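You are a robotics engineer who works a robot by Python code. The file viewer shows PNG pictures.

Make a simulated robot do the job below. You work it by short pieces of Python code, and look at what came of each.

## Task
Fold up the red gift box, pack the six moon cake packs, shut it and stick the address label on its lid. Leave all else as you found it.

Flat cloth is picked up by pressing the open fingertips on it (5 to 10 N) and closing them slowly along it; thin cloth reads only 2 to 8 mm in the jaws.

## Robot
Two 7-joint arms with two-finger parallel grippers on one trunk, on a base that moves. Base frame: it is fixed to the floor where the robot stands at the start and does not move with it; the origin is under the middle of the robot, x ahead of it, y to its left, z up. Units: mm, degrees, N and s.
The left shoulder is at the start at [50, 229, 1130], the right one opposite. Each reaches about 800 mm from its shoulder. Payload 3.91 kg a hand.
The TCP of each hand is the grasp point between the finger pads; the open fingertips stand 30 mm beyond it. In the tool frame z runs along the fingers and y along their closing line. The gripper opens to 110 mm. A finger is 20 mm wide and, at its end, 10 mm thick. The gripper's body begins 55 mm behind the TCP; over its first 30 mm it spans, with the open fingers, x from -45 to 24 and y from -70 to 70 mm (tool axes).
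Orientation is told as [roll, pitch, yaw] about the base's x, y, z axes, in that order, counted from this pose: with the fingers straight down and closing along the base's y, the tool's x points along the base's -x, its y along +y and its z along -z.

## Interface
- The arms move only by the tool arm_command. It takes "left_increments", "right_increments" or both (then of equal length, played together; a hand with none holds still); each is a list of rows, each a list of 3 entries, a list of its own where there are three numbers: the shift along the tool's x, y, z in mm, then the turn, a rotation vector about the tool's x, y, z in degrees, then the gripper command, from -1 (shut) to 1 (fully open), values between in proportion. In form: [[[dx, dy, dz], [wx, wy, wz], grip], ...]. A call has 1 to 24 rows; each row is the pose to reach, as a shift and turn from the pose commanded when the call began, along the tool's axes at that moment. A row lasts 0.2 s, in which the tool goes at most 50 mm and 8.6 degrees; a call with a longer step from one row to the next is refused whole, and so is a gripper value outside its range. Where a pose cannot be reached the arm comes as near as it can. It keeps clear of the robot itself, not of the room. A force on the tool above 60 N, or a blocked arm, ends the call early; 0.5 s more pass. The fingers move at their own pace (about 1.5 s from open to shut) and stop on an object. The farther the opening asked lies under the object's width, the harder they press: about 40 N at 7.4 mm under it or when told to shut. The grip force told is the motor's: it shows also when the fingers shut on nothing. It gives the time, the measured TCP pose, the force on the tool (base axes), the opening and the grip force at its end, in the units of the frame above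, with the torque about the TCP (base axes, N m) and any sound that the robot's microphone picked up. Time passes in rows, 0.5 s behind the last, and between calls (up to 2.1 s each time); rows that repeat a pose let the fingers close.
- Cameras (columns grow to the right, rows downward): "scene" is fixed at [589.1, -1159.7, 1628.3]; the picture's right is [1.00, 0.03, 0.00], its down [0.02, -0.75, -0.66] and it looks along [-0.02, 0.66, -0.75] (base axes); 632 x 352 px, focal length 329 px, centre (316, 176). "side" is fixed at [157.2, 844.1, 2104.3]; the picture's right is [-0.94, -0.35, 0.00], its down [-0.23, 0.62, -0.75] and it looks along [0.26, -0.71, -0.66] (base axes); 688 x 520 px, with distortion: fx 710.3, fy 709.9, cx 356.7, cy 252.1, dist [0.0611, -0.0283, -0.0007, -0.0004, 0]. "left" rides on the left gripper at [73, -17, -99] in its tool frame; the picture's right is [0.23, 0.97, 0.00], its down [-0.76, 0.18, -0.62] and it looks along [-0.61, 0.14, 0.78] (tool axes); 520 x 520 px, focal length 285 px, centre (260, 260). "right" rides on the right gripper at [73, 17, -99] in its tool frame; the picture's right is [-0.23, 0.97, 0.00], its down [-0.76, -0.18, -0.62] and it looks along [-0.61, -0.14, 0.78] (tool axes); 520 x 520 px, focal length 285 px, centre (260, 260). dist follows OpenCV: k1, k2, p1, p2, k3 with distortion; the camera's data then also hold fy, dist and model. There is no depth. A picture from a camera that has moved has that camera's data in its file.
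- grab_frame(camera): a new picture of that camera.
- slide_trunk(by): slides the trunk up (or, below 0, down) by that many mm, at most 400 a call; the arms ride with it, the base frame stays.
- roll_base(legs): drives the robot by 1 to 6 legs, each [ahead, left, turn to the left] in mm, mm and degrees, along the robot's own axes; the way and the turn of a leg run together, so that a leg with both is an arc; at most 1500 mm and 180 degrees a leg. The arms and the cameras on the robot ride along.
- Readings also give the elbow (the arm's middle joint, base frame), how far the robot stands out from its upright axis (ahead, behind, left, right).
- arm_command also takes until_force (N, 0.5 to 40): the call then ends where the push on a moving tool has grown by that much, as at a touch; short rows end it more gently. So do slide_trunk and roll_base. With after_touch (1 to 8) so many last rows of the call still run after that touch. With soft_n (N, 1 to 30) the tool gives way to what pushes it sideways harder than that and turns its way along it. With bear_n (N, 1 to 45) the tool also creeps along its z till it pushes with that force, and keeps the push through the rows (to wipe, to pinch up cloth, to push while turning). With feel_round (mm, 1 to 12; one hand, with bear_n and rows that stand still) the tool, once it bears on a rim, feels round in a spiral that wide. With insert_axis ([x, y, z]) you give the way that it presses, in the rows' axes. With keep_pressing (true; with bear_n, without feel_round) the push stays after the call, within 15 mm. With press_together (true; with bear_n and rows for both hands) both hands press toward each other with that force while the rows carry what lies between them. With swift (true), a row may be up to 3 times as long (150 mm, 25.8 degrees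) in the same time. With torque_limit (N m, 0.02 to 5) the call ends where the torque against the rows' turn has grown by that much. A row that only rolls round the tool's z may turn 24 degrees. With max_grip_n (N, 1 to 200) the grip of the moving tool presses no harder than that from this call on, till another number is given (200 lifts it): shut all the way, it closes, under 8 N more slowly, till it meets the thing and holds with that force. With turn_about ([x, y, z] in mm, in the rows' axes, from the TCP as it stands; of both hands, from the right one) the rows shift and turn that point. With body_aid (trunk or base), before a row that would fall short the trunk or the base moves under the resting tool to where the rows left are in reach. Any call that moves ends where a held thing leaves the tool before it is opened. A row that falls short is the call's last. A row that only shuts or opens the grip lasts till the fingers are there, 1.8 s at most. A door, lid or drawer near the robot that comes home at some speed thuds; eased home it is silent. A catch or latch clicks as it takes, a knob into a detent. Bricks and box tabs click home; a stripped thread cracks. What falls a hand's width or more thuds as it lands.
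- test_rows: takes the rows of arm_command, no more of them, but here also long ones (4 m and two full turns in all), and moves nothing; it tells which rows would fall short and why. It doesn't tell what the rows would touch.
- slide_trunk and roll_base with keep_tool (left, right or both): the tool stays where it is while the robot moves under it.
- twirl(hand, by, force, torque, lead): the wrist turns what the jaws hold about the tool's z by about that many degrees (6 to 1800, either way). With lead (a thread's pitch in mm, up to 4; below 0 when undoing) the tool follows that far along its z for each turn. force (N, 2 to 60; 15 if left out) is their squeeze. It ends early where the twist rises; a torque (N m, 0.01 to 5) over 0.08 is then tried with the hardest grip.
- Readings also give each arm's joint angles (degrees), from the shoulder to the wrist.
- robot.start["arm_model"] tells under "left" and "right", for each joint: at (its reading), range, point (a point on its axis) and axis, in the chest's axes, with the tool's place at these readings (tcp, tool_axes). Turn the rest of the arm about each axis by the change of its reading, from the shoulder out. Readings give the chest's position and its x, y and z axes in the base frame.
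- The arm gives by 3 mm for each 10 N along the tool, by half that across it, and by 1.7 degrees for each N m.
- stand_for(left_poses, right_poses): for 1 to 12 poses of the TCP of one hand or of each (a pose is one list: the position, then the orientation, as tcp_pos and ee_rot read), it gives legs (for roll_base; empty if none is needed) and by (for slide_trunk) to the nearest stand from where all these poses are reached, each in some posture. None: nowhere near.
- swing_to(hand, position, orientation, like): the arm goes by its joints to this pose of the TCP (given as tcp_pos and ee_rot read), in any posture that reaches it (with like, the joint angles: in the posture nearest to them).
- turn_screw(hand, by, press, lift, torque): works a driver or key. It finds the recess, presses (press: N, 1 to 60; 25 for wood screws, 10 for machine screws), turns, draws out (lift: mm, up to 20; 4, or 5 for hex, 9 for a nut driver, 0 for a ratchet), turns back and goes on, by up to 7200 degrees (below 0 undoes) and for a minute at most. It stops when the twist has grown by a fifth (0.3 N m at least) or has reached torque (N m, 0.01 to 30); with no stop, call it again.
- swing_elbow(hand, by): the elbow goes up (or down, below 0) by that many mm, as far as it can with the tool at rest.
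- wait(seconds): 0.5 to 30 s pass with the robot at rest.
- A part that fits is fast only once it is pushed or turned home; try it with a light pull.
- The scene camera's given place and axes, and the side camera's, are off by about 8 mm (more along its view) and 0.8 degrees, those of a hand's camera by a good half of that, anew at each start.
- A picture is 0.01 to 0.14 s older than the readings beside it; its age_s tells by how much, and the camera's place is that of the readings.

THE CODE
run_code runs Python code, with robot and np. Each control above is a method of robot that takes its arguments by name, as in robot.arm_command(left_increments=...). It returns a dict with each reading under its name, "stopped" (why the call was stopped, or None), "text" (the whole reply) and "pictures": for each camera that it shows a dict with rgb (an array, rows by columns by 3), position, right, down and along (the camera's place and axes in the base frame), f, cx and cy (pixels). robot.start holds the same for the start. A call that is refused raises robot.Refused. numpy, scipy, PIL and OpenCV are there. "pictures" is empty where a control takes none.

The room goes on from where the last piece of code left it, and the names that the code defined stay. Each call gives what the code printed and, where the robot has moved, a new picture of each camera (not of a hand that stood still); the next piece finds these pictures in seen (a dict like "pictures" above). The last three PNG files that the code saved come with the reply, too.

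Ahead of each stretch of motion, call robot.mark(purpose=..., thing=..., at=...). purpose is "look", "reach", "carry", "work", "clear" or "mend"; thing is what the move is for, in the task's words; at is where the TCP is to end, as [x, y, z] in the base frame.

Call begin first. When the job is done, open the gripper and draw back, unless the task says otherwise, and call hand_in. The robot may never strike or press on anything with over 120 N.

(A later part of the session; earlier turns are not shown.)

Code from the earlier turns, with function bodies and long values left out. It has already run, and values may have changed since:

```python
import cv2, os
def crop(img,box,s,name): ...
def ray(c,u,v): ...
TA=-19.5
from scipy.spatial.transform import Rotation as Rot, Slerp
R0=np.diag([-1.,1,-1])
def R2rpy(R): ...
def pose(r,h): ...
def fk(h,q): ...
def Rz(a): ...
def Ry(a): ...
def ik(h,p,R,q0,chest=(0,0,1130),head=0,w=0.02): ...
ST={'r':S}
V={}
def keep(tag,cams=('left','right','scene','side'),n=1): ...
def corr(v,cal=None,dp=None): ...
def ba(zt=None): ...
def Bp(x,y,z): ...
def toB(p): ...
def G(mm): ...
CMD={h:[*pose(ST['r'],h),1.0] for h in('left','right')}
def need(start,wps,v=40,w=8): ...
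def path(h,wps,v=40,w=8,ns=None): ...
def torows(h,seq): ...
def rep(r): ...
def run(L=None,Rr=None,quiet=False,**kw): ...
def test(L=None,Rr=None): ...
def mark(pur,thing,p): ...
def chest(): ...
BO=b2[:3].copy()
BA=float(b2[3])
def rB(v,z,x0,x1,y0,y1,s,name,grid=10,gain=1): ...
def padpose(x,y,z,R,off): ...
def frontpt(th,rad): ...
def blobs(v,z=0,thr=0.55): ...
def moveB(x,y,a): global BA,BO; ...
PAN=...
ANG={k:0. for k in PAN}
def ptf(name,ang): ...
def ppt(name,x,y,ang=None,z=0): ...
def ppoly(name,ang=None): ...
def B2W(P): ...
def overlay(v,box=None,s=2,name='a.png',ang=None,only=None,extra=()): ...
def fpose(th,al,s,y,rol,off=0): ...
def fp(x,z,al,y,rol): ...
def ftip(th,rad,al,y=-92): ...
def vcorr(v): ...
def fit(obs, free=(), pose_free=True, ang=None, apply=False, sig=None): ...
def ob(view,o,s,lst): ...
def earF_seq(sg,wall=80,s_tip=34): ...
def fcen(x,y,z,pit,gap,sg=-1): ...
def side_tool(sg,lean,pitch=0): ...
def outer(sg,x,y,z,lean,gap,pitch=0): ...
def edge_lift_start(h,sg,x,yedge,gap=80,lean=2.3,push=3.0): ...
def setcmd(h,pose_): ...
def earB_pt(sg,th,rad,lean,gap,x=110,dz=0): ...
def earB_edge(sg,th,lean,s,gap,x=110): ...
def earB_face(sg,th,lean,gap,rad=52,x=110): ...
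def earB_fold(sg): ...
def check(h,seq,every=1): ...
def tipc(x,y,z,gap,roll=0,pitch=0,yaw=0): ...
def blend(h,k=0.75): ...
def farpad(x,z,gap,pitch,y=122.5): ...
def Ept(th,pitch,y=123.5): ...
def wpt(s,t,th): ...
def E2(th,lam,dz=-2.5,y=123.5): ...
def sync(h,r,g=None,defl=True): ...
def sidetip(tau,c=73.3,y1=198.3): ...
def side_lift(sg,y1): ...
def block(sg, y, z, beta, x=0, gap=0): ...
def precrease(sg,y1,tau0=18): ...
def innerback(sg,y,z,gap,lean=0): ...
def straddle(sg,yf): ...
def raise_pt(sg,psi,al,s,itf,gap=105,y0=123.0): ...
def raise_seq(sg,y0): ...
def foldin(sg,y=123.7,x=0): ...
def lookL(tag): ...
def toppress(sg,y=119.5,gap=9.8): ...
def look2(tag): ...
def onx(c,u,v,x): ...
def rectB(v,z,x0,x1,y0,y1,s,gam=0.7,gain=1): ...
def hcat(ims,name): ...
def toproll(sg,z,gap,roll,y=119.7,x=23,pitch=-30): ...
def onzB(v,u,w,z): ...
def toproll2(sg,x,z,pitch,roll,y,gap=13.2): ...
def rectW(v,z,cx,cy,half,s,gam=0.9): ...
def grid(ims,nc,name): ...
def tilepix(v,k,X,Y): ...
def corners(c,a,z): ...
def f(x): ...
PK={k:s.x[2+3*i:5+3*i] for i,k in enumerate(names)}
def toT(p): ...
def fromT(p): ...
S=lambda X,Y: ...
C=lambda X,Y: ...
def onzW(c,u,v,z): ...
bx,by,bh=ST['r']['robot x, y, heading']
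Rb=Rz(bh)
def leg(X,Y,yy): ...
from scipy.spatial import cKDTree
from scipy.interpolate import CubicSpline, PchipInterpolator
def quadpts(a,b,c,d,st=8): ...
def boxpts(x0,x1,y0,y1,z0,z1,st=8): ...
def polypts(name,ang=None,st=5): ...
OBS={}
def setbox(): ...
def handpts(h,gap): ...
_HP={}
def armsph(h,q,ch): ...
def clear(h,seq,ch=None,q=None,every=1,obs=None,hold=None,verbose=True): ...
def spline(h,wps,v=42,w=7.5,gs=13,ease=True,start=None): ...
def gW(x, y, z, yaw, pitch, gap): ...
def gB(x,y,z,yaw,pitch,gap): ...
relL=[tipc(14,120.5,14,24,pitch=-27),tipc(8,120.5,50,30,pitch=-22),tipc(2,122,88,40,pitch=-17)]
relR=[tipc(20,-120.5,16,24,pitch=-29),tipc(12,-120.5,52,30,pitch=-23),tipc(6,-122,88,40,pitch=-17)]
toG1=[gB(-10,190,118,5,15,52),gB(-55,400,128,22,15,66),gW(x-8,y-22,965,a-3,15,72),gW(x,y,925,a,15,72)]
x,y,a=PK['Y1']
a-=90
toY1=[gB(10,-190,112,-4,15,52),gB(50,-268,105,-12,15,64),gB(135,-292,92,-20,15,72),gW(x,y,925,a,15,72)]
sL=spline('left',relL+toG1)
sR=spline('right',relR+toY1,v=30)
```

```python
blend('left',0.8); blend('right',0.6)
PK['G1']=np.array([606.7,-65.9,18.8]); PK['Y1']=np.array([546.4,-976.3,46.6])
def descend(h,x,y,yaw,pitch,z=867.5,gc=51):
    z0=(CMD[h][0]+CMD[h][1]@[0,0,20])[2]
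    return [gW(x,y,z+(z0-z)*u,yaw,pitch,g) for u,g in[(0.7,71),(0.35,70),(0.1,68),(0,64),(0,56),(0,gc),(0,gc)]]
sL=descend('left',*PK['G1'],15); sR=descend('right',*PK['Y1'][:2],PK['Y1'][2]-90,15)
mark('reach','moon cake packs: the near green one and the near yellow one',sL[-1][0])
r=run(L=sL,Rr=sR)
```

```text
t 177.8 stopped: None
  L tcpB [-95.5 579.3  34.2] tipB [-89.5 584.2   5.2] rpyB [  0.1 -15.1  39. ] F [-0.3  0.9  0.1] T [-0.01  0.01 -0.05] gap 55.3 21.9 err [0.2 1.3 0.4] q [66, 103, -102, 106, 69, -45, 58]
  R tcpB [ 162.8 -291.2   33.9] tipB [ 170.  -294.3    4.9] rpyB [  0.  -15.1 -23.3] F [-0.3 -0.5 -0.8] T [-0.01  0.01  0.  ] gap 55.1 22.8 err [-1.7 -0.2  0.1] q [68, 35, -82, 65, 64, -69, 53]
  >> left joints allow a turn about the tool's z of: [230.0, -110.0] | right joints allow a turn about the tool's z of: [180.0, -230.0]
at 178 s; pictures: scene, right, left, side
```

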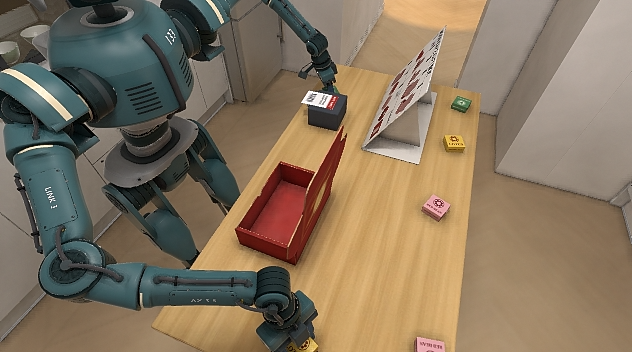

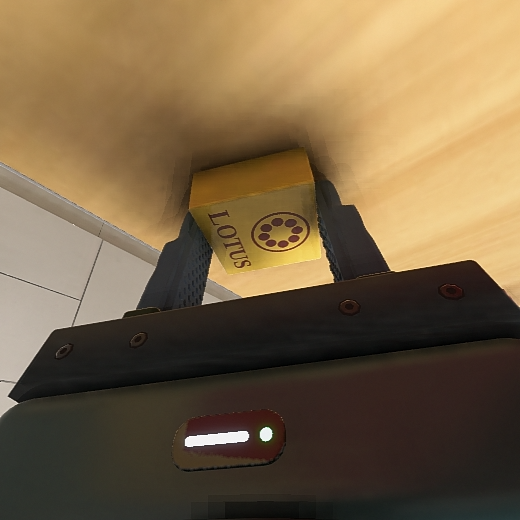

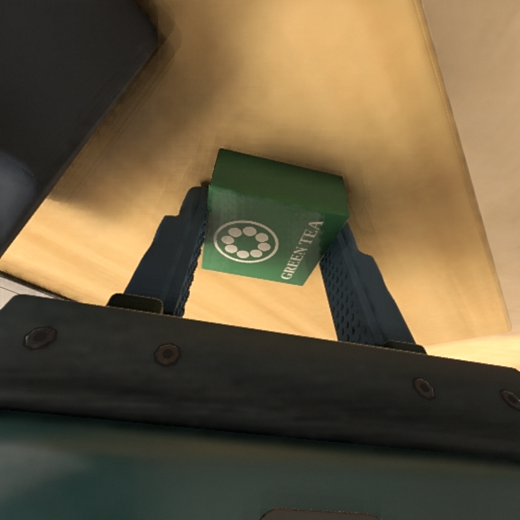

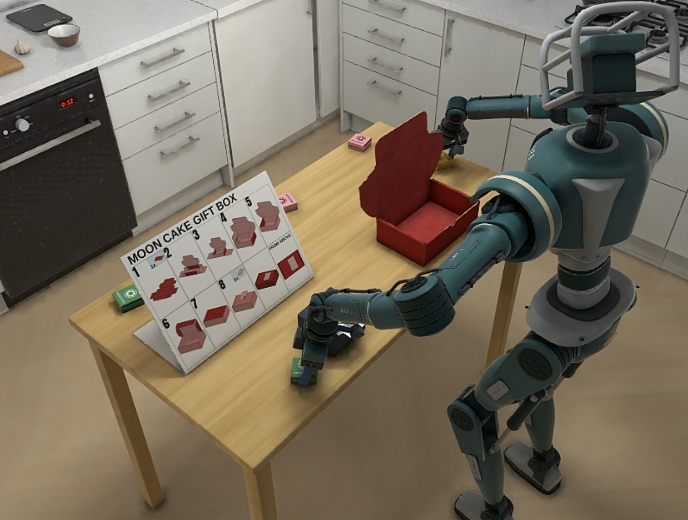

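```python
GC=51
x,y,a=PK['G1']
wL=[gW(x,y,900,a,15,GC),gW(x-2,y-5,950,a-2,15,GC),gW(x-15,y-55,975,a-8,15,GC),gB(-35,370,122,18,15,GC),gB(15,200,116,3,15,GC),gB(28,135,112,0,15,GC)]
x,y,a=PK['Y1'];a-=90
wR=[gW(x,y,890,a,15,GC),gB(140,-292,85,-19,15,GC),gB(55,-268,108,-10,15,GC),gB(28,-185,114,-3,15,GC),gB(32,-110,112,0,15,GC),gB(34,-69,100,0,15,GC)]
sL=spline('left',wL); sR=spline('right',wR,v=34); print(len(sL),len(sR))
clear('left',sL,every=4); clear('right',sR+[gB(35,-69.5,16.5,0,15,60)],every=4)
mark('carry','moon cake packs: into the red gift box',gB(35,-69.5,16.5,0,15,60)[0])
r=run(L=sL,Rr=sR)
keep('W',n=2)
overlay('Wright',None,2,'a.png',only=['floor','front','back','inR','inL'])
overlay('Wleft',None,2,'b.png',only=['floor','front','back','inR','inL'])
```

```text
14 13
0 [-90. 583.  30.] 51 [ 67. 106. -99. 109.  71. -49.  56.] 0.0 {}
4 [-69. 478. 112.] 51 [ 71. 107. -86. 127.  73. -67.  57.] 0.0 {}
8 [-16. 318. 111.] 51 [ 73.  79. -84. 131.  66. -80.  73.] 0.0 {}
12 [ 27. 156. 104.] 51 [ 76.  46. -86. 120.  64. -87.  79.] 0.0 {}
13 [ 31. 135. 102.] 51 [ 76.  42. -86. 117.  64. -87.  80.] 0.0 {}
left min {'disp': (32, 0), 'lid': (41, 13), 'walls': (26, 13), 'table': (29, 0)} ikerr 0
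0 [ 172. -294.   24.] 51 [ 70.  35. -81.  67.  64. -71.  52.] 0.0 {'table': 23}
4 [  82. -285.   93.] 51 [ 73.  53. -80.  99.  67. -79.  55.] 0.0 {}
8 [  29. -177.  104.] 51 [ 73.  46. -81. 114.  65. -85.  65.] 0.0 {}
12 [ 37. -69.  90.] 51 [ 73.  28. -84. 106.  61. -88.  73.] 0.0 {'walls': 18}
13 [ 38. -70.   7.] 60 [ 66.  26. -89. 100.  52. -79.  72.] 0.0 {'lid': 22, 'walls': 2, 'table': 6}
right min {'lid': (22, 13), 'lid_arm': (41, 0), 'walls': (2, 13), 'walls_arm': (64, 13), 'table': (6, 13)} ikerr 0
t 181.1 stopped: None
  L tcpB [ 23.  136.4 129.1] tipB [ 30.7 136.4 100.1] rpyB [  0.  -14.9   0. ] F [-0.4 -0.6 -0.4] T [-0.02  0.02  0.01] gap 55.3 21.8 err [ 0.2  1.4 -2.2] q [75, 42, -85, 117, 63, -88, 80]
  R tcpB [ 27.6 -67.9 118.3] tipB [ 35.4 -68.1  89.3] rpyB [ -0.3 -15.2  -0.3] F [ 0.4 -0.2 -0.9] T [0.   0.05 0.02] gap 55.1 21.9 err [-1.3  1.1 -1. ] q [73, 28, -84, 106, 60, -88, 74]
  >> left joints allow a turn about the tool's z of: [260.0, -110.0] | right joints allow a turn about the tool's z of: [130.0, -250.0]
at 181 s; pictures: scene, right, left, side, a.png, b.png
```

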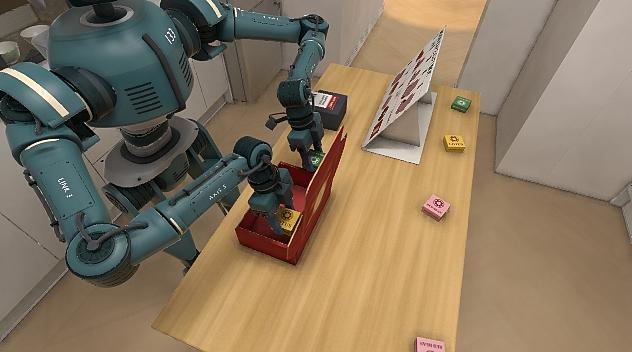

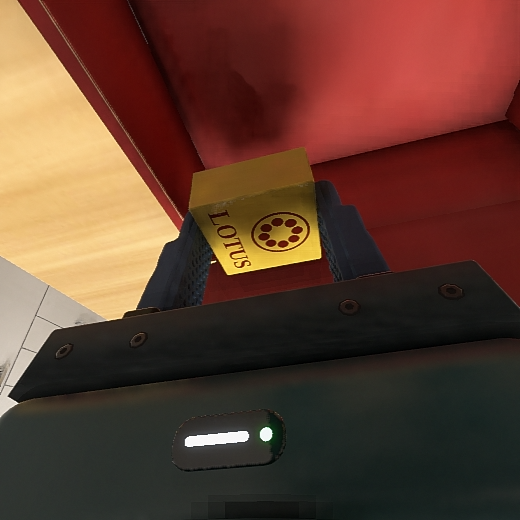

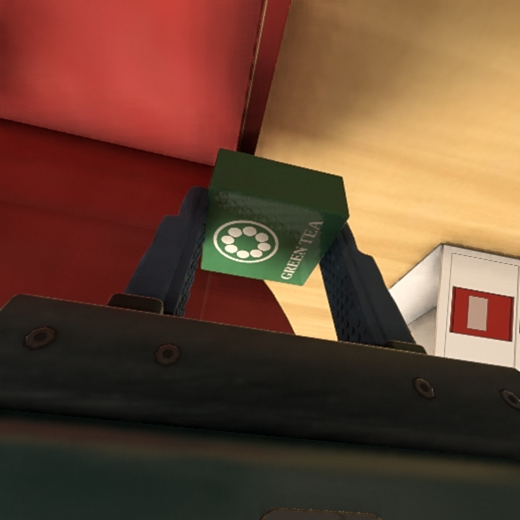

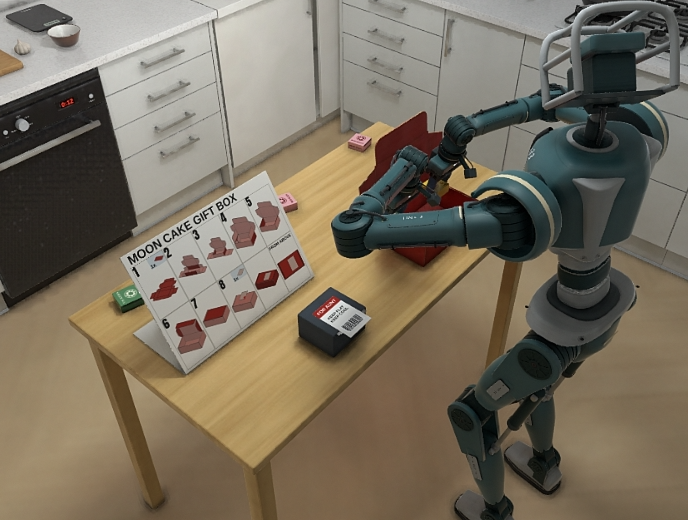

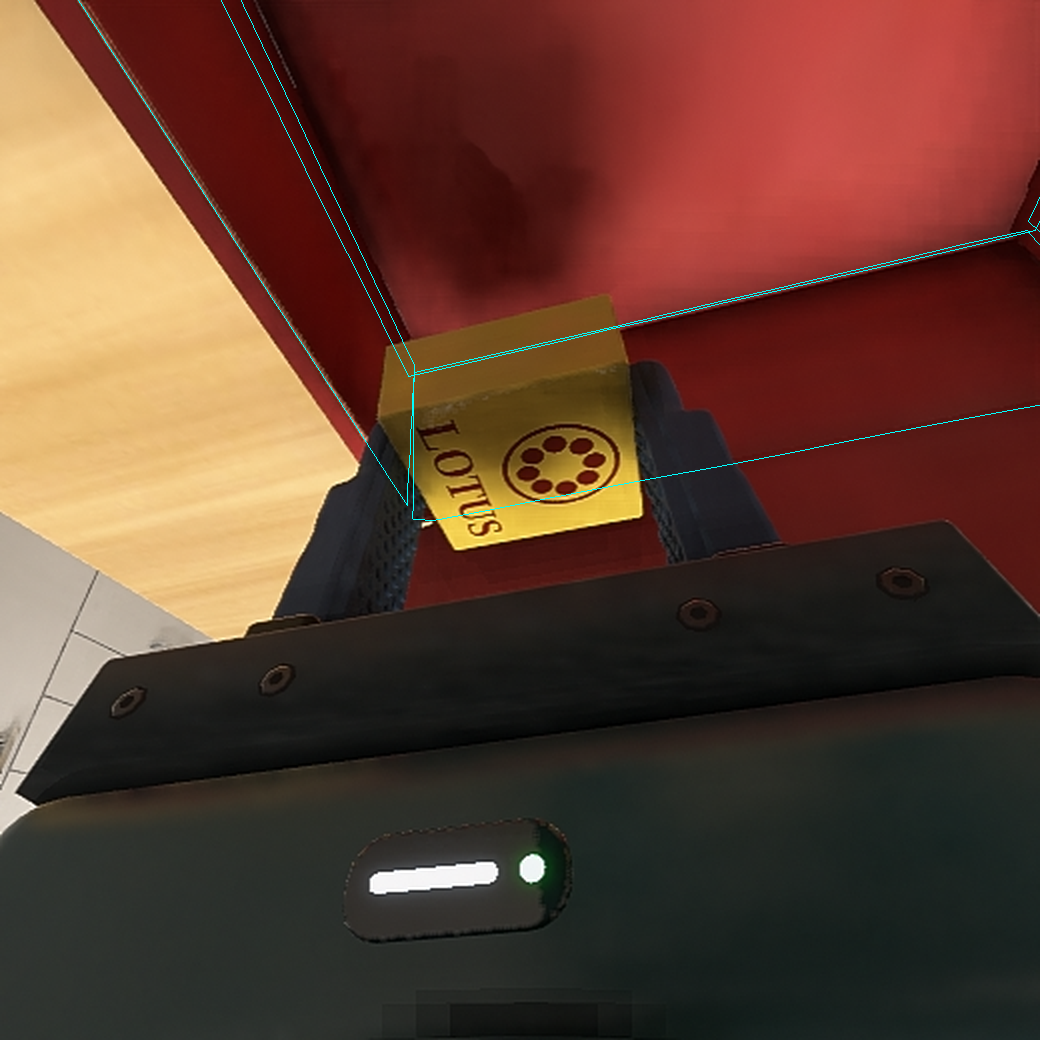

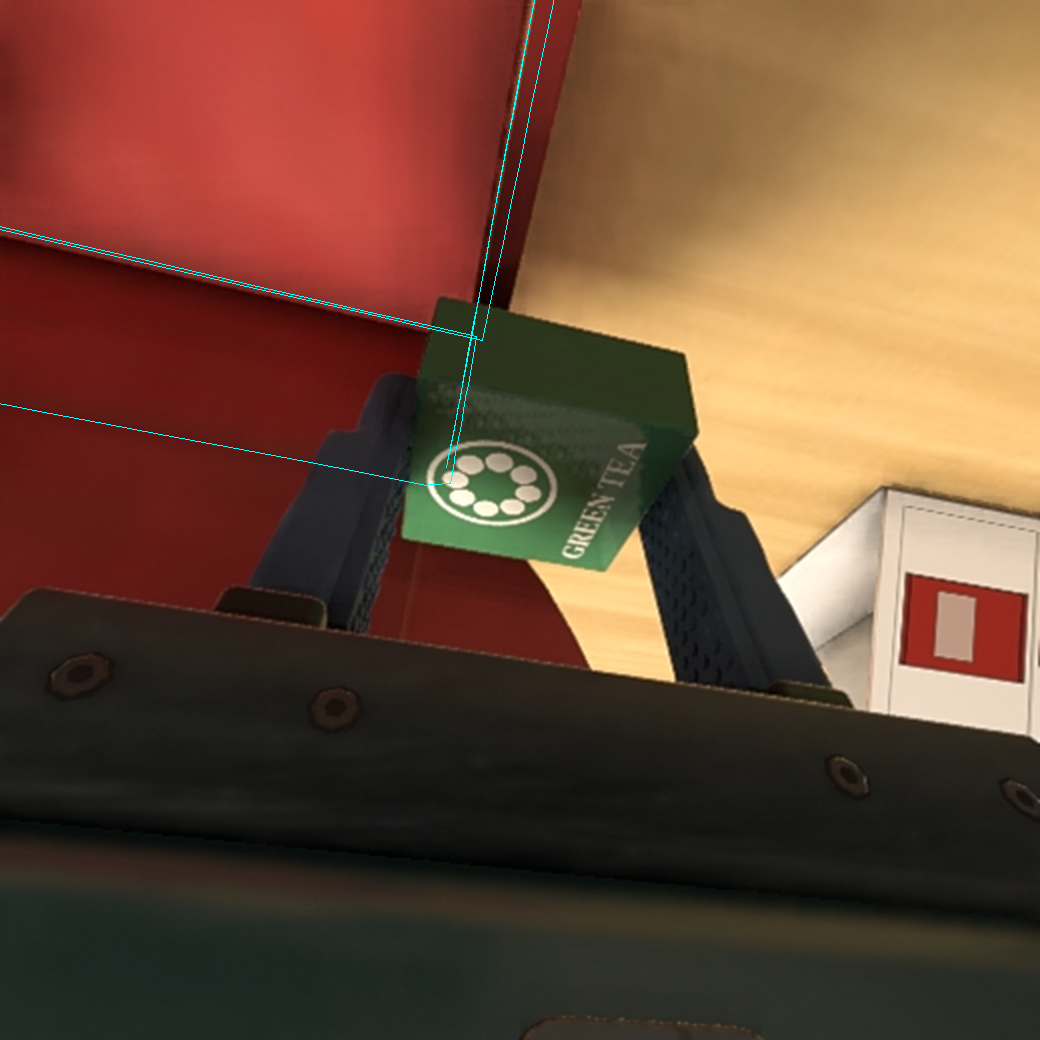

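```python
grid([rectB('Wright',74.5,-30,70,-135,-95,7,0.55),rectB('Wright',0,-20,90,-135,-95,7,0.55),rectB('Wleft',74.5,-30,70,100,140,7,0.55),rectB('Wleft',0,-20,90,100,140,7,0.55)],4,'a.png')
```

```text
at 181 s; pictures: a.png
```

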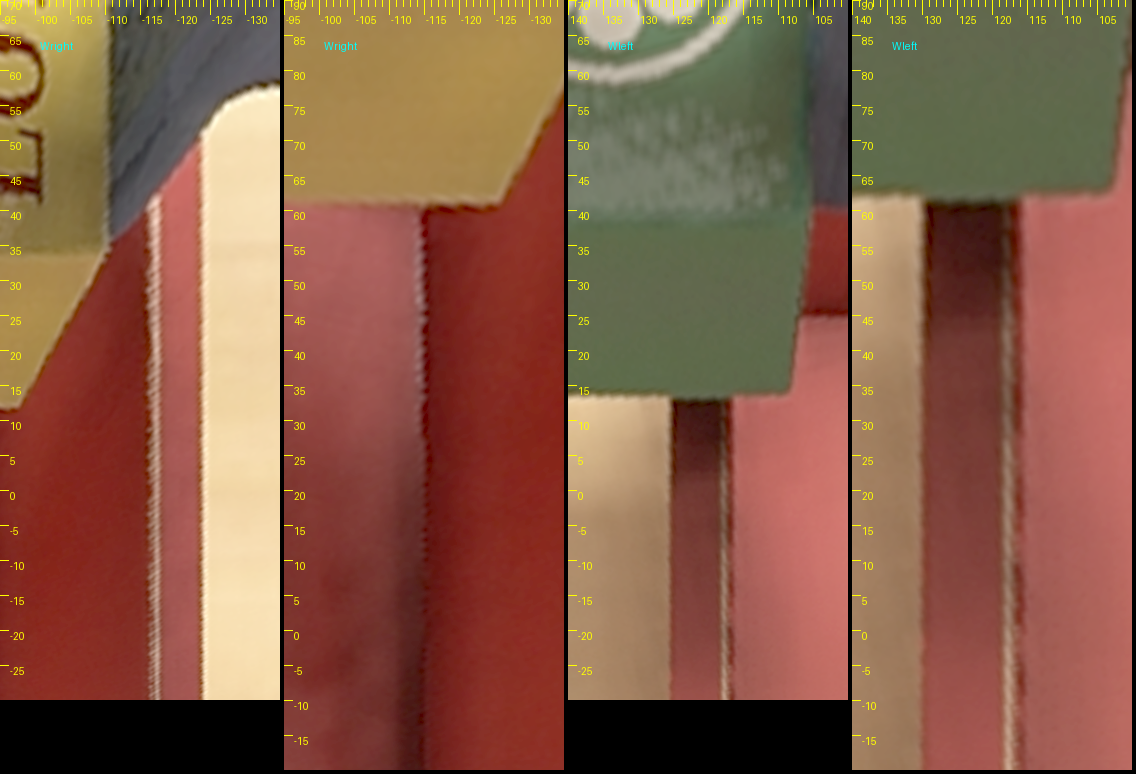

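```python
qL,qR=ST['r']['left_joint angles'],ST['r']['right_joint angles']
def standT(X,Y,hd,z=1232): return dict(chest=[*fromT([X,Y,0])[:2],z],head=TA+hd)
def wristd(h,pose_,ch):
    w=pose_[0]-pose_[1][:,2]*190; s=np.array(ch['chest'])+Rz(ch['head'])@[50,229 if h=='left' else -229,0]; return np.linalg.norm(w-s)
for X,Y,hd,z in [(-160,400,0,1232),(-160,370,0,1232),(-150,370,4,1232),(-150,370,4,1150),(-160,350,4,1180),(-140,360,4,1180),(-170,370,4,1150)]:
    ch=standT(X,Y,hd,z); o=[]
    for pt in(15,20,25):
        o.append((round(wristd('right',gW(*PK['P1'][:2],869,PK['P1'][2],pt,72),ch)),round(wristd('left',gW(*PK['P2'][:2],869,PK['P2'][2],pt,72),ch))))
    print(X,Y,hd,z,o,'place',[round(wristd(h,gB(x,0,zz,0,20,55),ch)) for h in('right','left') for x in(35,-29) for zz in (18,110)])
```

```text
-160 400 0 1232 [(654, 619), (639, 604), (625, 591)] place [343, 310, 305, 267, 386, 356, 350, 318]
-160 370 0 1232 [(653, 617), (638, 602), (624, 589)] place [361, 330, 325, 290, 366, 335, 329, 294]
-150 370 4 1232 [(628, 623), (613, 608), (599, 595)] place [343, 310, 310, 272, 372, 341, 334, 300]
-150 370 4 1150 [(612, 607), (596, 591), (581, 576)] place [312, 301, 275, 263, 343, 334, 302, 291]
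-160 350 4 1180 [(627, 620), (611, 605), (596, 591)] place [341, 323, 306, 286, 346, 328, 303, 282]
-140 360 4 1180 [(607, 601), (591, 586), (576, 571)] place [322, 303, 289, 267, 338, 320, 299, 278]
-170 370 4 1150 [(632, 627), (616, 611), (600, 596)] place [325, 315, 286, 274, 357, 348, 314, 303]
at 181 s; pictures: none, as the robot has not moved
```

```python
def plist(ps): return [float(v) for v in ps[0]]+[float(v) for v in R2rpy(ps[1])]
for pr,pl in [(30,24),(32,25)]:
    f=robot.stand_for(left_poses=[plist(gW(*PK['P2'][:2],869,PK['P2'][2],pl,72))],right_poses=[plist(gW(*PK['P1'][:2],869,PK['P1'][2],pr,72))])
    print(pr,pl,f['text'])
keep('W',('scene','side'),n=3)
crop(V['Vscene']['rgb'],(90,90,260,260),7,'a.png')
crop(V['sscene']['rgb'],(60,0,330,220),5,'b.png')
```

```text
30 24 legs: [[1050.0, 75.0, 0.0]]
by: 0.0
32 25 legs: [[1050.0, 75.0, 0.0]]
by: 0.0
at 181 s; pictures: scene, side, a.png, b.png
```

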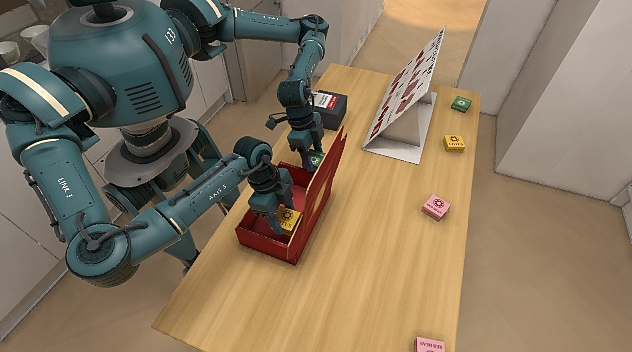

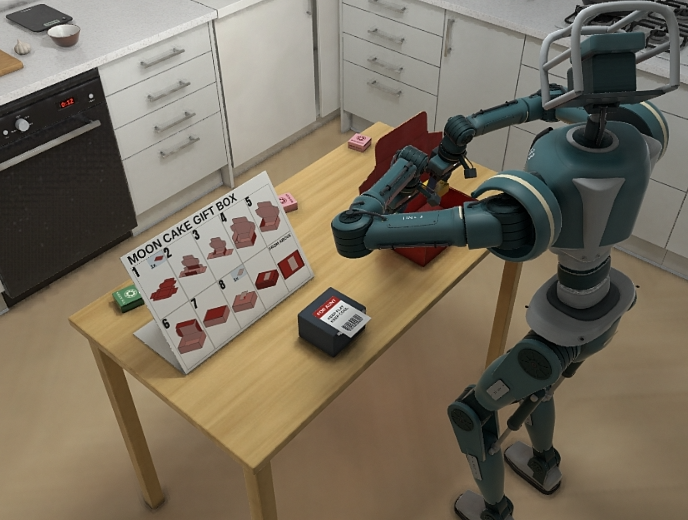

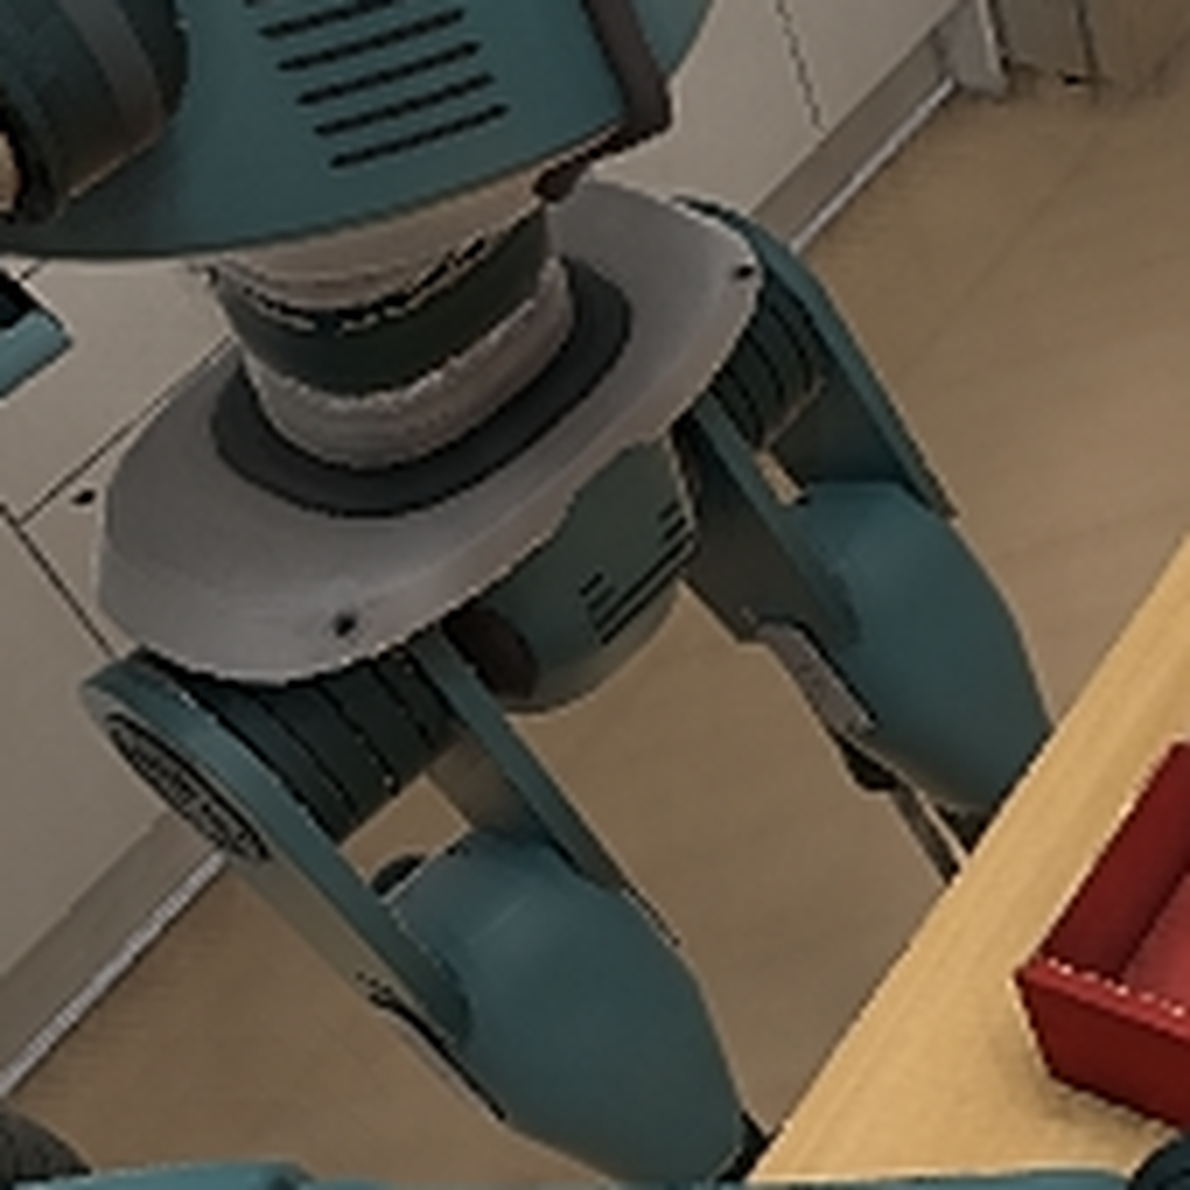

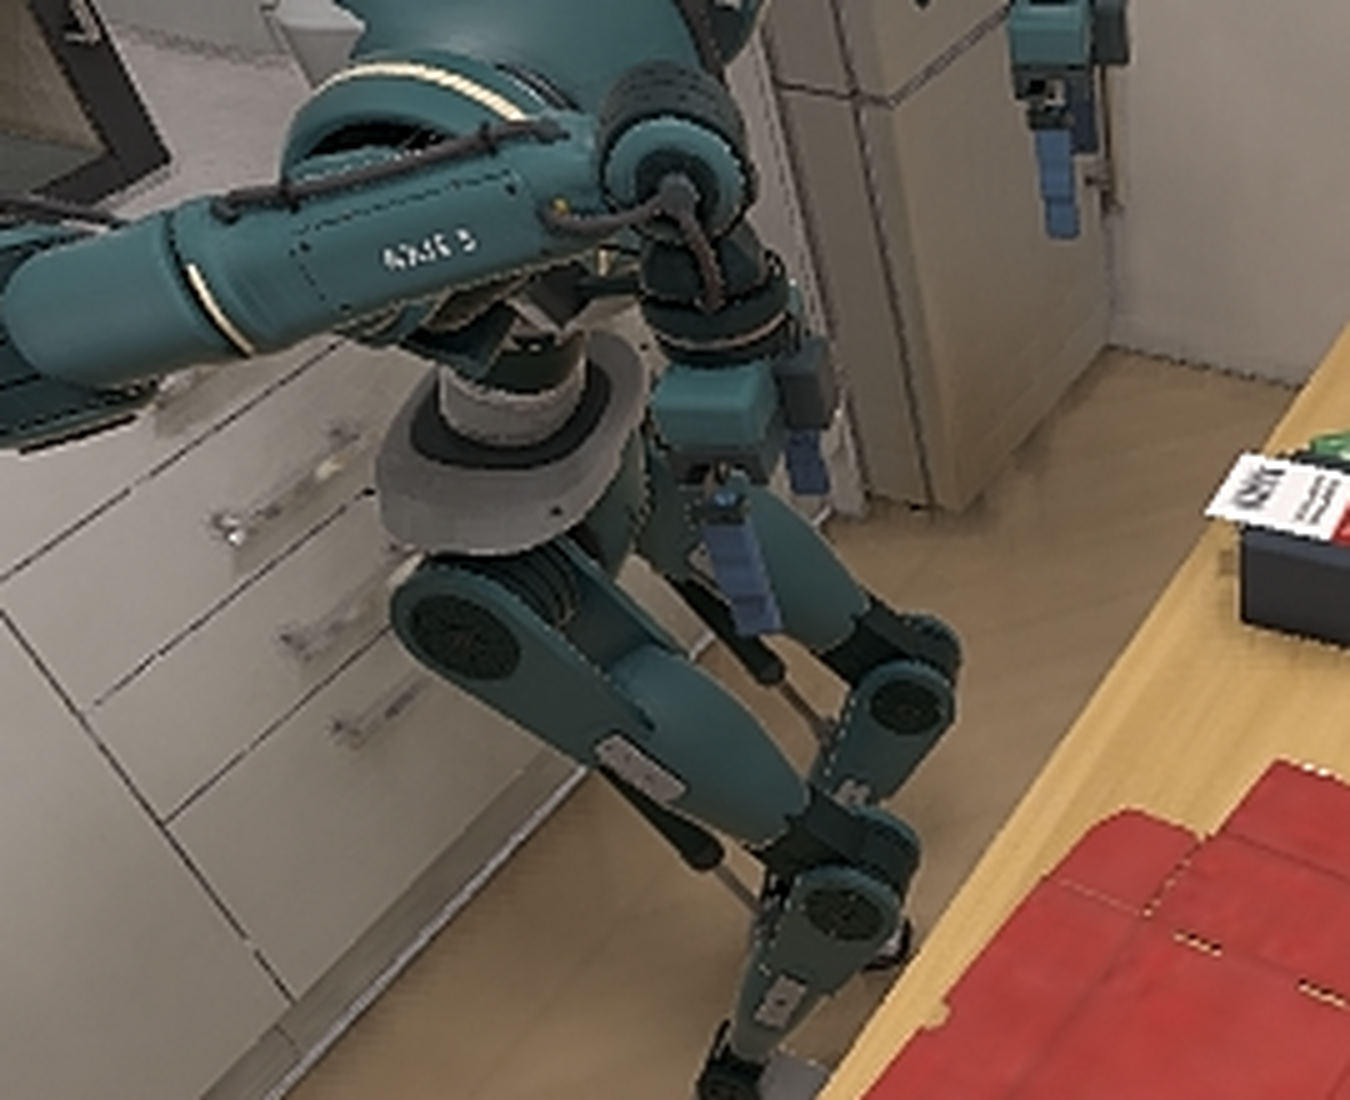

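```python
cc=corr(V['Vscene'])
def body(X,Y,yy):
    o,d=ray(cc,90+X/7,90+Y/7); o=Rb.T@(o-[bx,by,0]); d=Rb.T@d
    return (o+d*(yy-o[1])/d[1]).round(0)
print('vent',body(650,590,0),'plate front',body(610,470,0),'thighR',body(620,900,-110),body(700,1000,-110),'thighL',body(950,520,110),body(1020,650,110),'chest',body(650,110,0))
def setdown(x,y,pitch,z=16.2,go=59.5,gc=51):
    return [gB(x,y,zz,0,pitch,g) for zz,g in[(80,gc),(52,gc),(30,gc),(z+3,gc),(z,gc),(z,go),(z,go)]]
sR=setdown(35,-69.5,15)
mark('carry','moon cake pack (yellow): set it in the box, back right',sR[-1][0])
r=run(Rr=sR)
```

```text
vent [ 41.   0. 838.] plate front [ 51.   0. 921.] thighR [  97. -110.  774.] [ 117. -110.  706.] thighL [119. 110. 818.] [141. 110. 734.] chest [ 163.    0. 1145.]
t 182.5 stopped: None
  L tcpB [ 22.9 136.6 129.4] tipB [ 30.6 136.5 100.4] rpyB [ -0.1 -14.9   0. ] F [ 0.   0.5 -0.1] T [-0.03 -0.03 -0.01] gap 55.3 22.8 err [ 0.   1.6 -1.9] q [75, 42, -85, 117, 63, -88, 80]
  R tcpB [ 29.7 -69.6  35.5] tipB [ 37.5 -69.8   6.6] rpyB [ -0.4 -15.2  -0.2] F [-0.3 -0.3  0.5] T [ 0.01 -0.02  0.01] gap 59.2 0.2 err [-0.1 -0.1 -0. ] q [65, 26, -90, 100, 52, -79, 73]
  >> right joints allow a turn about the tool's z of: [150.0, -260.0]
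at 183 s; pictures: scene, right, side
```

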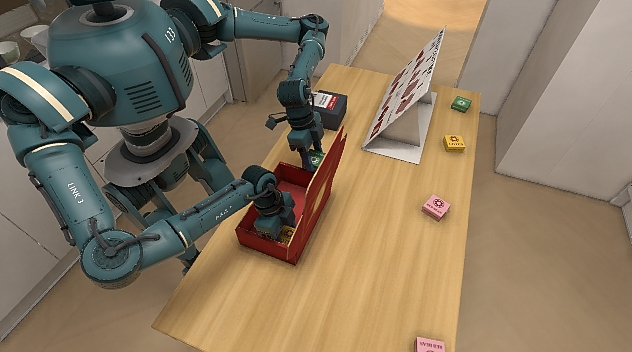

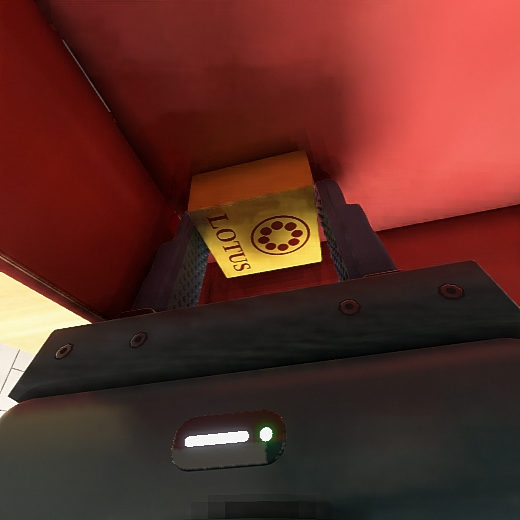

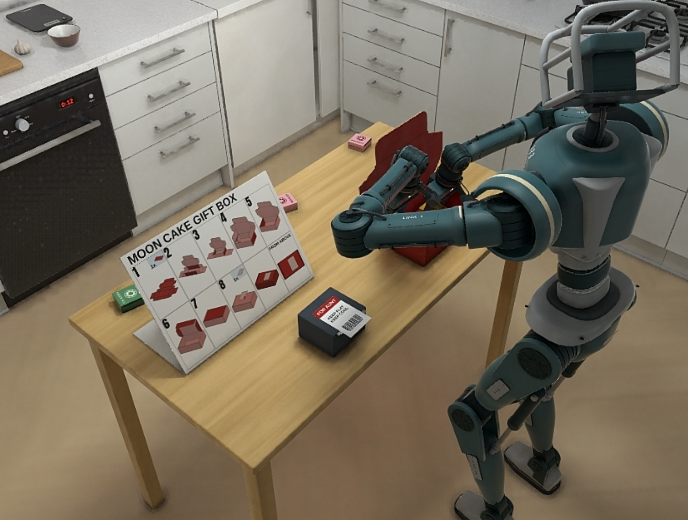

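```python
_,_,pts=fk('left',[60,10,-80,2,60,-60,50]); print('max',np.linalg.norm(pts[5]-pts[1]))
def carry_pose(ps,c0,c1):
    Q=Rz(c1['head']-c0['head']); return (Q@(ps[0]-np.array(c0['chest']))+np.array(c1['chest']),Q@ps[1],ps[2])
def lerpch(c0,c1,u): return dict(chest=np.array(c0['chest'])*(1-u)+np.array(c1['chest'])*u,head=c0['head']*(1-u)+c1['head']*u)
def sweep(h,ps,chs,q=None,n=6,obs=None):
    best={}
    for c0,c1 in zip(chs,chs[1:]):
        for u in np.linspace(0,1,n):
            c=lerpch(c0,c1,u); b,e,o=clear(h,[carry_pose(ps,chs[0],c)],ch=c,q=q,verbose=False,obs=obs); q=o[0]
            for k,v in b.items():
                if k not in best or v[0]<best[k][0]: best[k]=(v[0],round(u,1))
    print(h,'sweep',{k:v for k,v in best.items() if v[0]<90}); return q
c0=chest(); c1=standT(-150,345,2.5,c0['chest'][2])
def packpose(k,yaw,pitch,z,gap,back=0):
    x,y=PK[k][:2]-back*np.array([np.cos(np.radians(yaw)),np.sin(np.radians(yaw))]); return gW(x,y,z,yaw,pitch,gap)
hP1=packpose('P1',PK['P1'][2],30,925,72,12); hP2=packpose('P2',PK['P2'][2],24,925,72,12)
print('d',wristd('right',packpose('P1',PK['P1'][2],30,869,72,3),c1),wristd('left',packpose('P2',PK['P2'][2],24,869,72,3),c1))
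preR=carry_pose(hP1,c1,c0); preL=carry_pose(hP2,c1,c0); print(toB(preR[0]),toB(preL[0]))
outR=[gB(35,-69.5,45,0,15,59.5),gB(33,-69.5,88,0,15,59.5),gB(28,-110,112,0,17,62),gB(25,-200,116,0,20,66),gB(70,-285,112,1,24,70),gB(170,-305,95,2,28,72),preR]
sR=spline('right',outR); _,_,o=clear('right',sR,every=4); qR=sweep('right',preR,[c0,c1],o[-1])
clear('right',[packpose('P1',PK['P1'][2],30,869,72,3)],ch=c1,q=qR)
st=gB(35,69.5,16.2,0,15,59.5)
outL=[gB(35,69.5,45,0,15,59.5),gB(33,69.5,88,0,15,59.5),gB(28,110,112,0,16,62),gB(25,200,118,-2,18,66),gB(70,268,118,-8,20,70),gB(170,262,110,-16,22,72),gB(245,200,92,-24,24,72),preL]
sL=spline('left',outL,start=st); _,_,o=clear('left',sL,every=2); qL=sweep('left',preL,[c0,c1],o[-1])
_=clear('left',[packpose('P2',PK['P2'][2],24,869,72,3)],ch=c1,q=qL)
```

```text
max 610.5999413421035
d 588.8821828829855 587.463666500918
[ 256.56881591 -251.41095403   89.32050808] [268.25194438 145.59434179  90.27090915]
0 [ 38. -70.  31.] 60 [ 68.  27. -88. 102.  54. -82.  73.] 0.0 {'walls': 2}
4 [  24. -174.  106.] 65 [ 72.  48. -82. 118.  60. -83.  66.] 0.0 {}
8 [ 108. -303.   98.] 71 [ 71.  58. -80. 101.  63. -65.  40.] 0.0 {}
12 [ 257. -264.   67.] 72 [ 73.  31. -80.  58.  65. -55.  23.] 0.0 {}
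13 [ 272. -250.   63.] 72 [ 73.  26. -80.  52.  66. -54.  21.] 0.0 {}
right min {'lid': (25, 0), 'lid_arm': (54, 13), 'walls': (2, 0), 'table': (30, 0)} ikerr 0
right sweep {'lid': (49, np.float64(0.0)), 'lid_arm': (54, np.float64(0.0)), 'table': (60, np.float64(0.0))}
0 [ 425. -203.    7.] 72 [ 69.  19. -80.  39.  68. -47.  14.] 0.0 {'table': 4}
right min {'table': (4, 0)} ikerr 0
0 [38. 70. 31.] 60 [ 69.  29. -90. 106.  54. -83.  84.] 0.0 {'walls': 2}
2 [32. 94. 98.] 61 [ 75.  34. -86. 114.  61. -89.  84.] 0.0 {'walls': 21}
4 [ 26. 173. 108.] 65 [ 75.  50. -85. 123.  61. -86.  77.] 0.0 {}
6 [ 50. 247. 109.] 69 [ 74.  64. -84. 122.  63. -76.  60.] 0.0 {}
8 [122. 272. 106.] 71 [ 75.  61. -83. 106.  68. -69.  40.] 0.0 {}
10 [198. 248.  97.] 72 [ 76.  49. -83.  86.  71. -65.  25.] 0.0 {'card': 25}
12 [253. 191.  81.] 72 [ 76.  35. -83.  67.  74. -61.  14.] 0.0 {}
14 [279. 140.  63.] 72 [ 75.  23. -83.  52.  76. -59.   7.] 0.0 {}
left min {'card': (25, 10), 'lid': (25, 0), 'lid_arm': (44, 14), 'walls': (2, 0), 'table': (30, 0)} ikerr 0
left sweep {'card': (77, np.float64(0.8)), 'card_arm': (57, np.float64(1.0)), 'lid': (26, np.float64(0.0)), 'lid_arm': (44, np.float64(0.0)), 'table': (61, np.float64(0.0))}
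0 [376. 179.   7.] 72 [ 71.  16. -83.  40.  77. -53.   0.] 0.0 {'table': 5}
left min {'card_arm': (64, 0), 'lid_arm': (48, 0), 'table': (5, 0)} ikerr 0
at 183 s; pictures: none, as the robot has not moved
```

```python
c1=standT(-155,345,2.5,c0['chest'][2]); preR=carry_pose(hP1,c1,c0); preL=carry_pose(hP2,c1,c0)
outR[-1]=preR
sR=spline('right',outR)
sL=[gB(29,132,112,0,15,51),gB(30,122,111,0,15,51),gB(32,104,109,0,15,51),gB(34,82,105,0,15,51),gB(35,70,98,0,15,51)]+setdown(35,69.5,15)
print(len(sL),len(sR))
mark('carry','moon cake pack (green): set it in the box, back left',sL[-1][0])
r=run(L=sL,Rr=sR)
```

```text
12 14
t 185.8 stopped: None
  L tcpB [27.8 70.8 34.6] tipB [35.6 70.8  5.6] rpyB [ -0. -15.   0.] F [-0.7 -0.7  0.2] T [ 0.02 -0.02 -0.01] gap 59.3 0.3 err [-2.   1.3 -0.9] q [67, 28, -92, 103, 52, -80, 84]
  R tcpB [ 260.6 -252.1   90.6] tipB [ 275.6 -251.3   64.6] rpyB [ -0.1 -29.9   3.4] F [-0.1  0.2 -0.3] T [-0.01  0.01  0.01] gap 72.0 0.1 err [-0.9 -0.1  1.3] q [73, 25, -80, 50, 66, -54, 20]
  >> left joints allow a turn about the tool's z of: [280.0, -140.0] | right joints allow a turn about the tool's z of: [160.0, -190.0]
at 186 s; pictures: scene, right, left, side
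```

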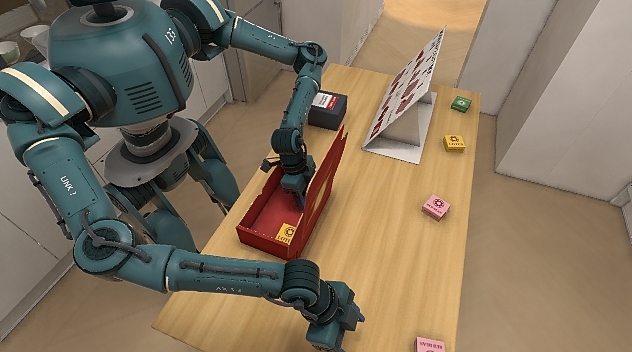

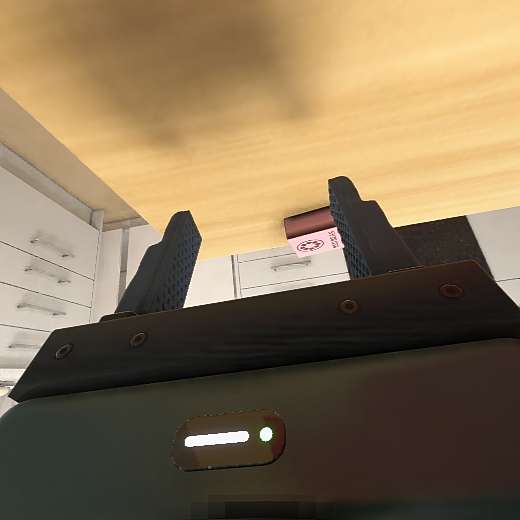

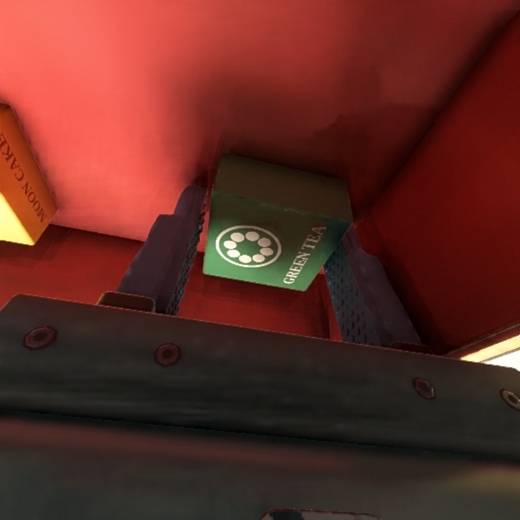

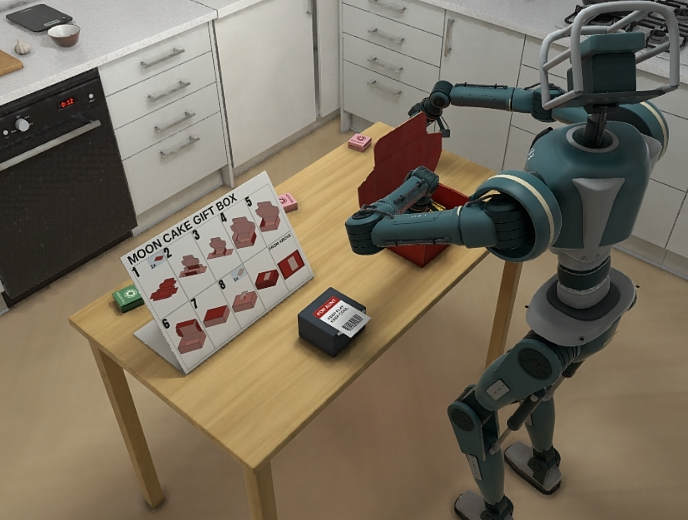

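```python
outL=[gB(35,69.5,45,0,15,59.5),gB(33,69.5,88,0,15,59.5),gB(28,110,112,0,16,62),gB(25,200,118,-2,18,66),gB(70,262,118,-8,20,70),gB(165,252,110,-16,22,72),gB(240,196,92,-24,24,72),preL]
sL=spline('left',outL); b,e,o=clear('left',sL,verbose=False); print({k:v for k,v in b.items() if v[0]<60})
mark('reach','moon cake packs: the two pink ones',hP2[0])
r=run(L=sL)
def legto(c0,c1):
    d=Rz(-c0['head'])@(np.array(c1['chest'])-np.array(c0['chest'])); a=(c1['head']-c0['head']+180)%360-180
    if abs(a)>0.1:
        t=np.radians(a); d=Rz(-a/2)@d*(t/2)/np.sin(t/2)
    return [round(float(d[0]),1),round(float(d[1]),1),round(float(a),1)]
def basepose():
    x,y,h=ST['r']['robot x, y, heading']; return dict(chest=[x,y,ST['r']['chest position'][2]],head=h)
def drive(legs,**kw):
    r=robot.roll_base(legs=legs,**kw); ST['r']=r
    for h in('left','right'): sync(h,r,defl=False)
    rep(r); x,y,hd=r['robot x, y, heading']; print('base T',toT([x,y,0]).round(0),round(hd-TA,1),'chest z',r['chest position'][2]); return r
leg1=legto(basepose(),c1); print(leg1)
r=drive([leg1])
keep('X',n=2)
grid([rectW('Xleft',875,*PK['P2'][:2],60,5),rectW('Xright',875,*PK['P1'][:2],60,5)],2,'a.png')
```

```text
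{'card': (35, 9), 'lid': (17, 10), 'lid_arm': (43, 14), 'walls': (2, 0), 'table': (30, 0)}
t 189.1 stopped: None
  L tcpB [273.  145.3  90.9] tipB [283.6 139.6  63.4] rpyB [ -0.1 -23.7 -28.3] F [ 1.2 -0.7 -0.3] T [0.03 0.01 0.  ] gap 72.3 0.0 err [-0.2  0.4  0.6] q [75, 20, -81, 48, 75, -60, 4]
  R tcpB [ 260.6 -251.9   90.1] tipB [ 275.5 -251.1   64.1] rpyB [ -0.1 -29.9   3.4] F [ 0.8  0.4 -0.3] T [ 0.02 -0.03  0.  ] gap 72.0 0.0 err [-1.   0.1  0.8] q [73, 25, -80, 50, 66, -54, 20]
  >> left joints allow a turn about the tool's z of: [170.0, -170.0]
[110.9, -54.1, 8.2]
t 190.7 stopped: None
  L tcpB [362.2 189.1  89.7] tipB [373.6 184.9  62.3] rpyB [ -0.  -23.9 -20.1] F [ 0.1 -0.6 -0.5] T [ 0.02 -0.    0.02] gap 72.3 0.2 err [0. 0. 0.] q [75, 21, -81, 49, 75, -59, 4]
  R tcpB [ 405.  -206.6   90.4] tipB [ 419.7 -203.7   64.4] rpyB [ -0.1 -30.   11.6] F [0.3 0.9 0.3] T [-0.02  0.   -0.01] gap 72.0 0.1 err [0. 0. 0.] q [73, 25, -80, 50, 66, -54, 20]
base T [-153.  347.    0.] 2.3 chest z 1232.5
at 191 s; pictures: scene, right, left, side, a.png
```

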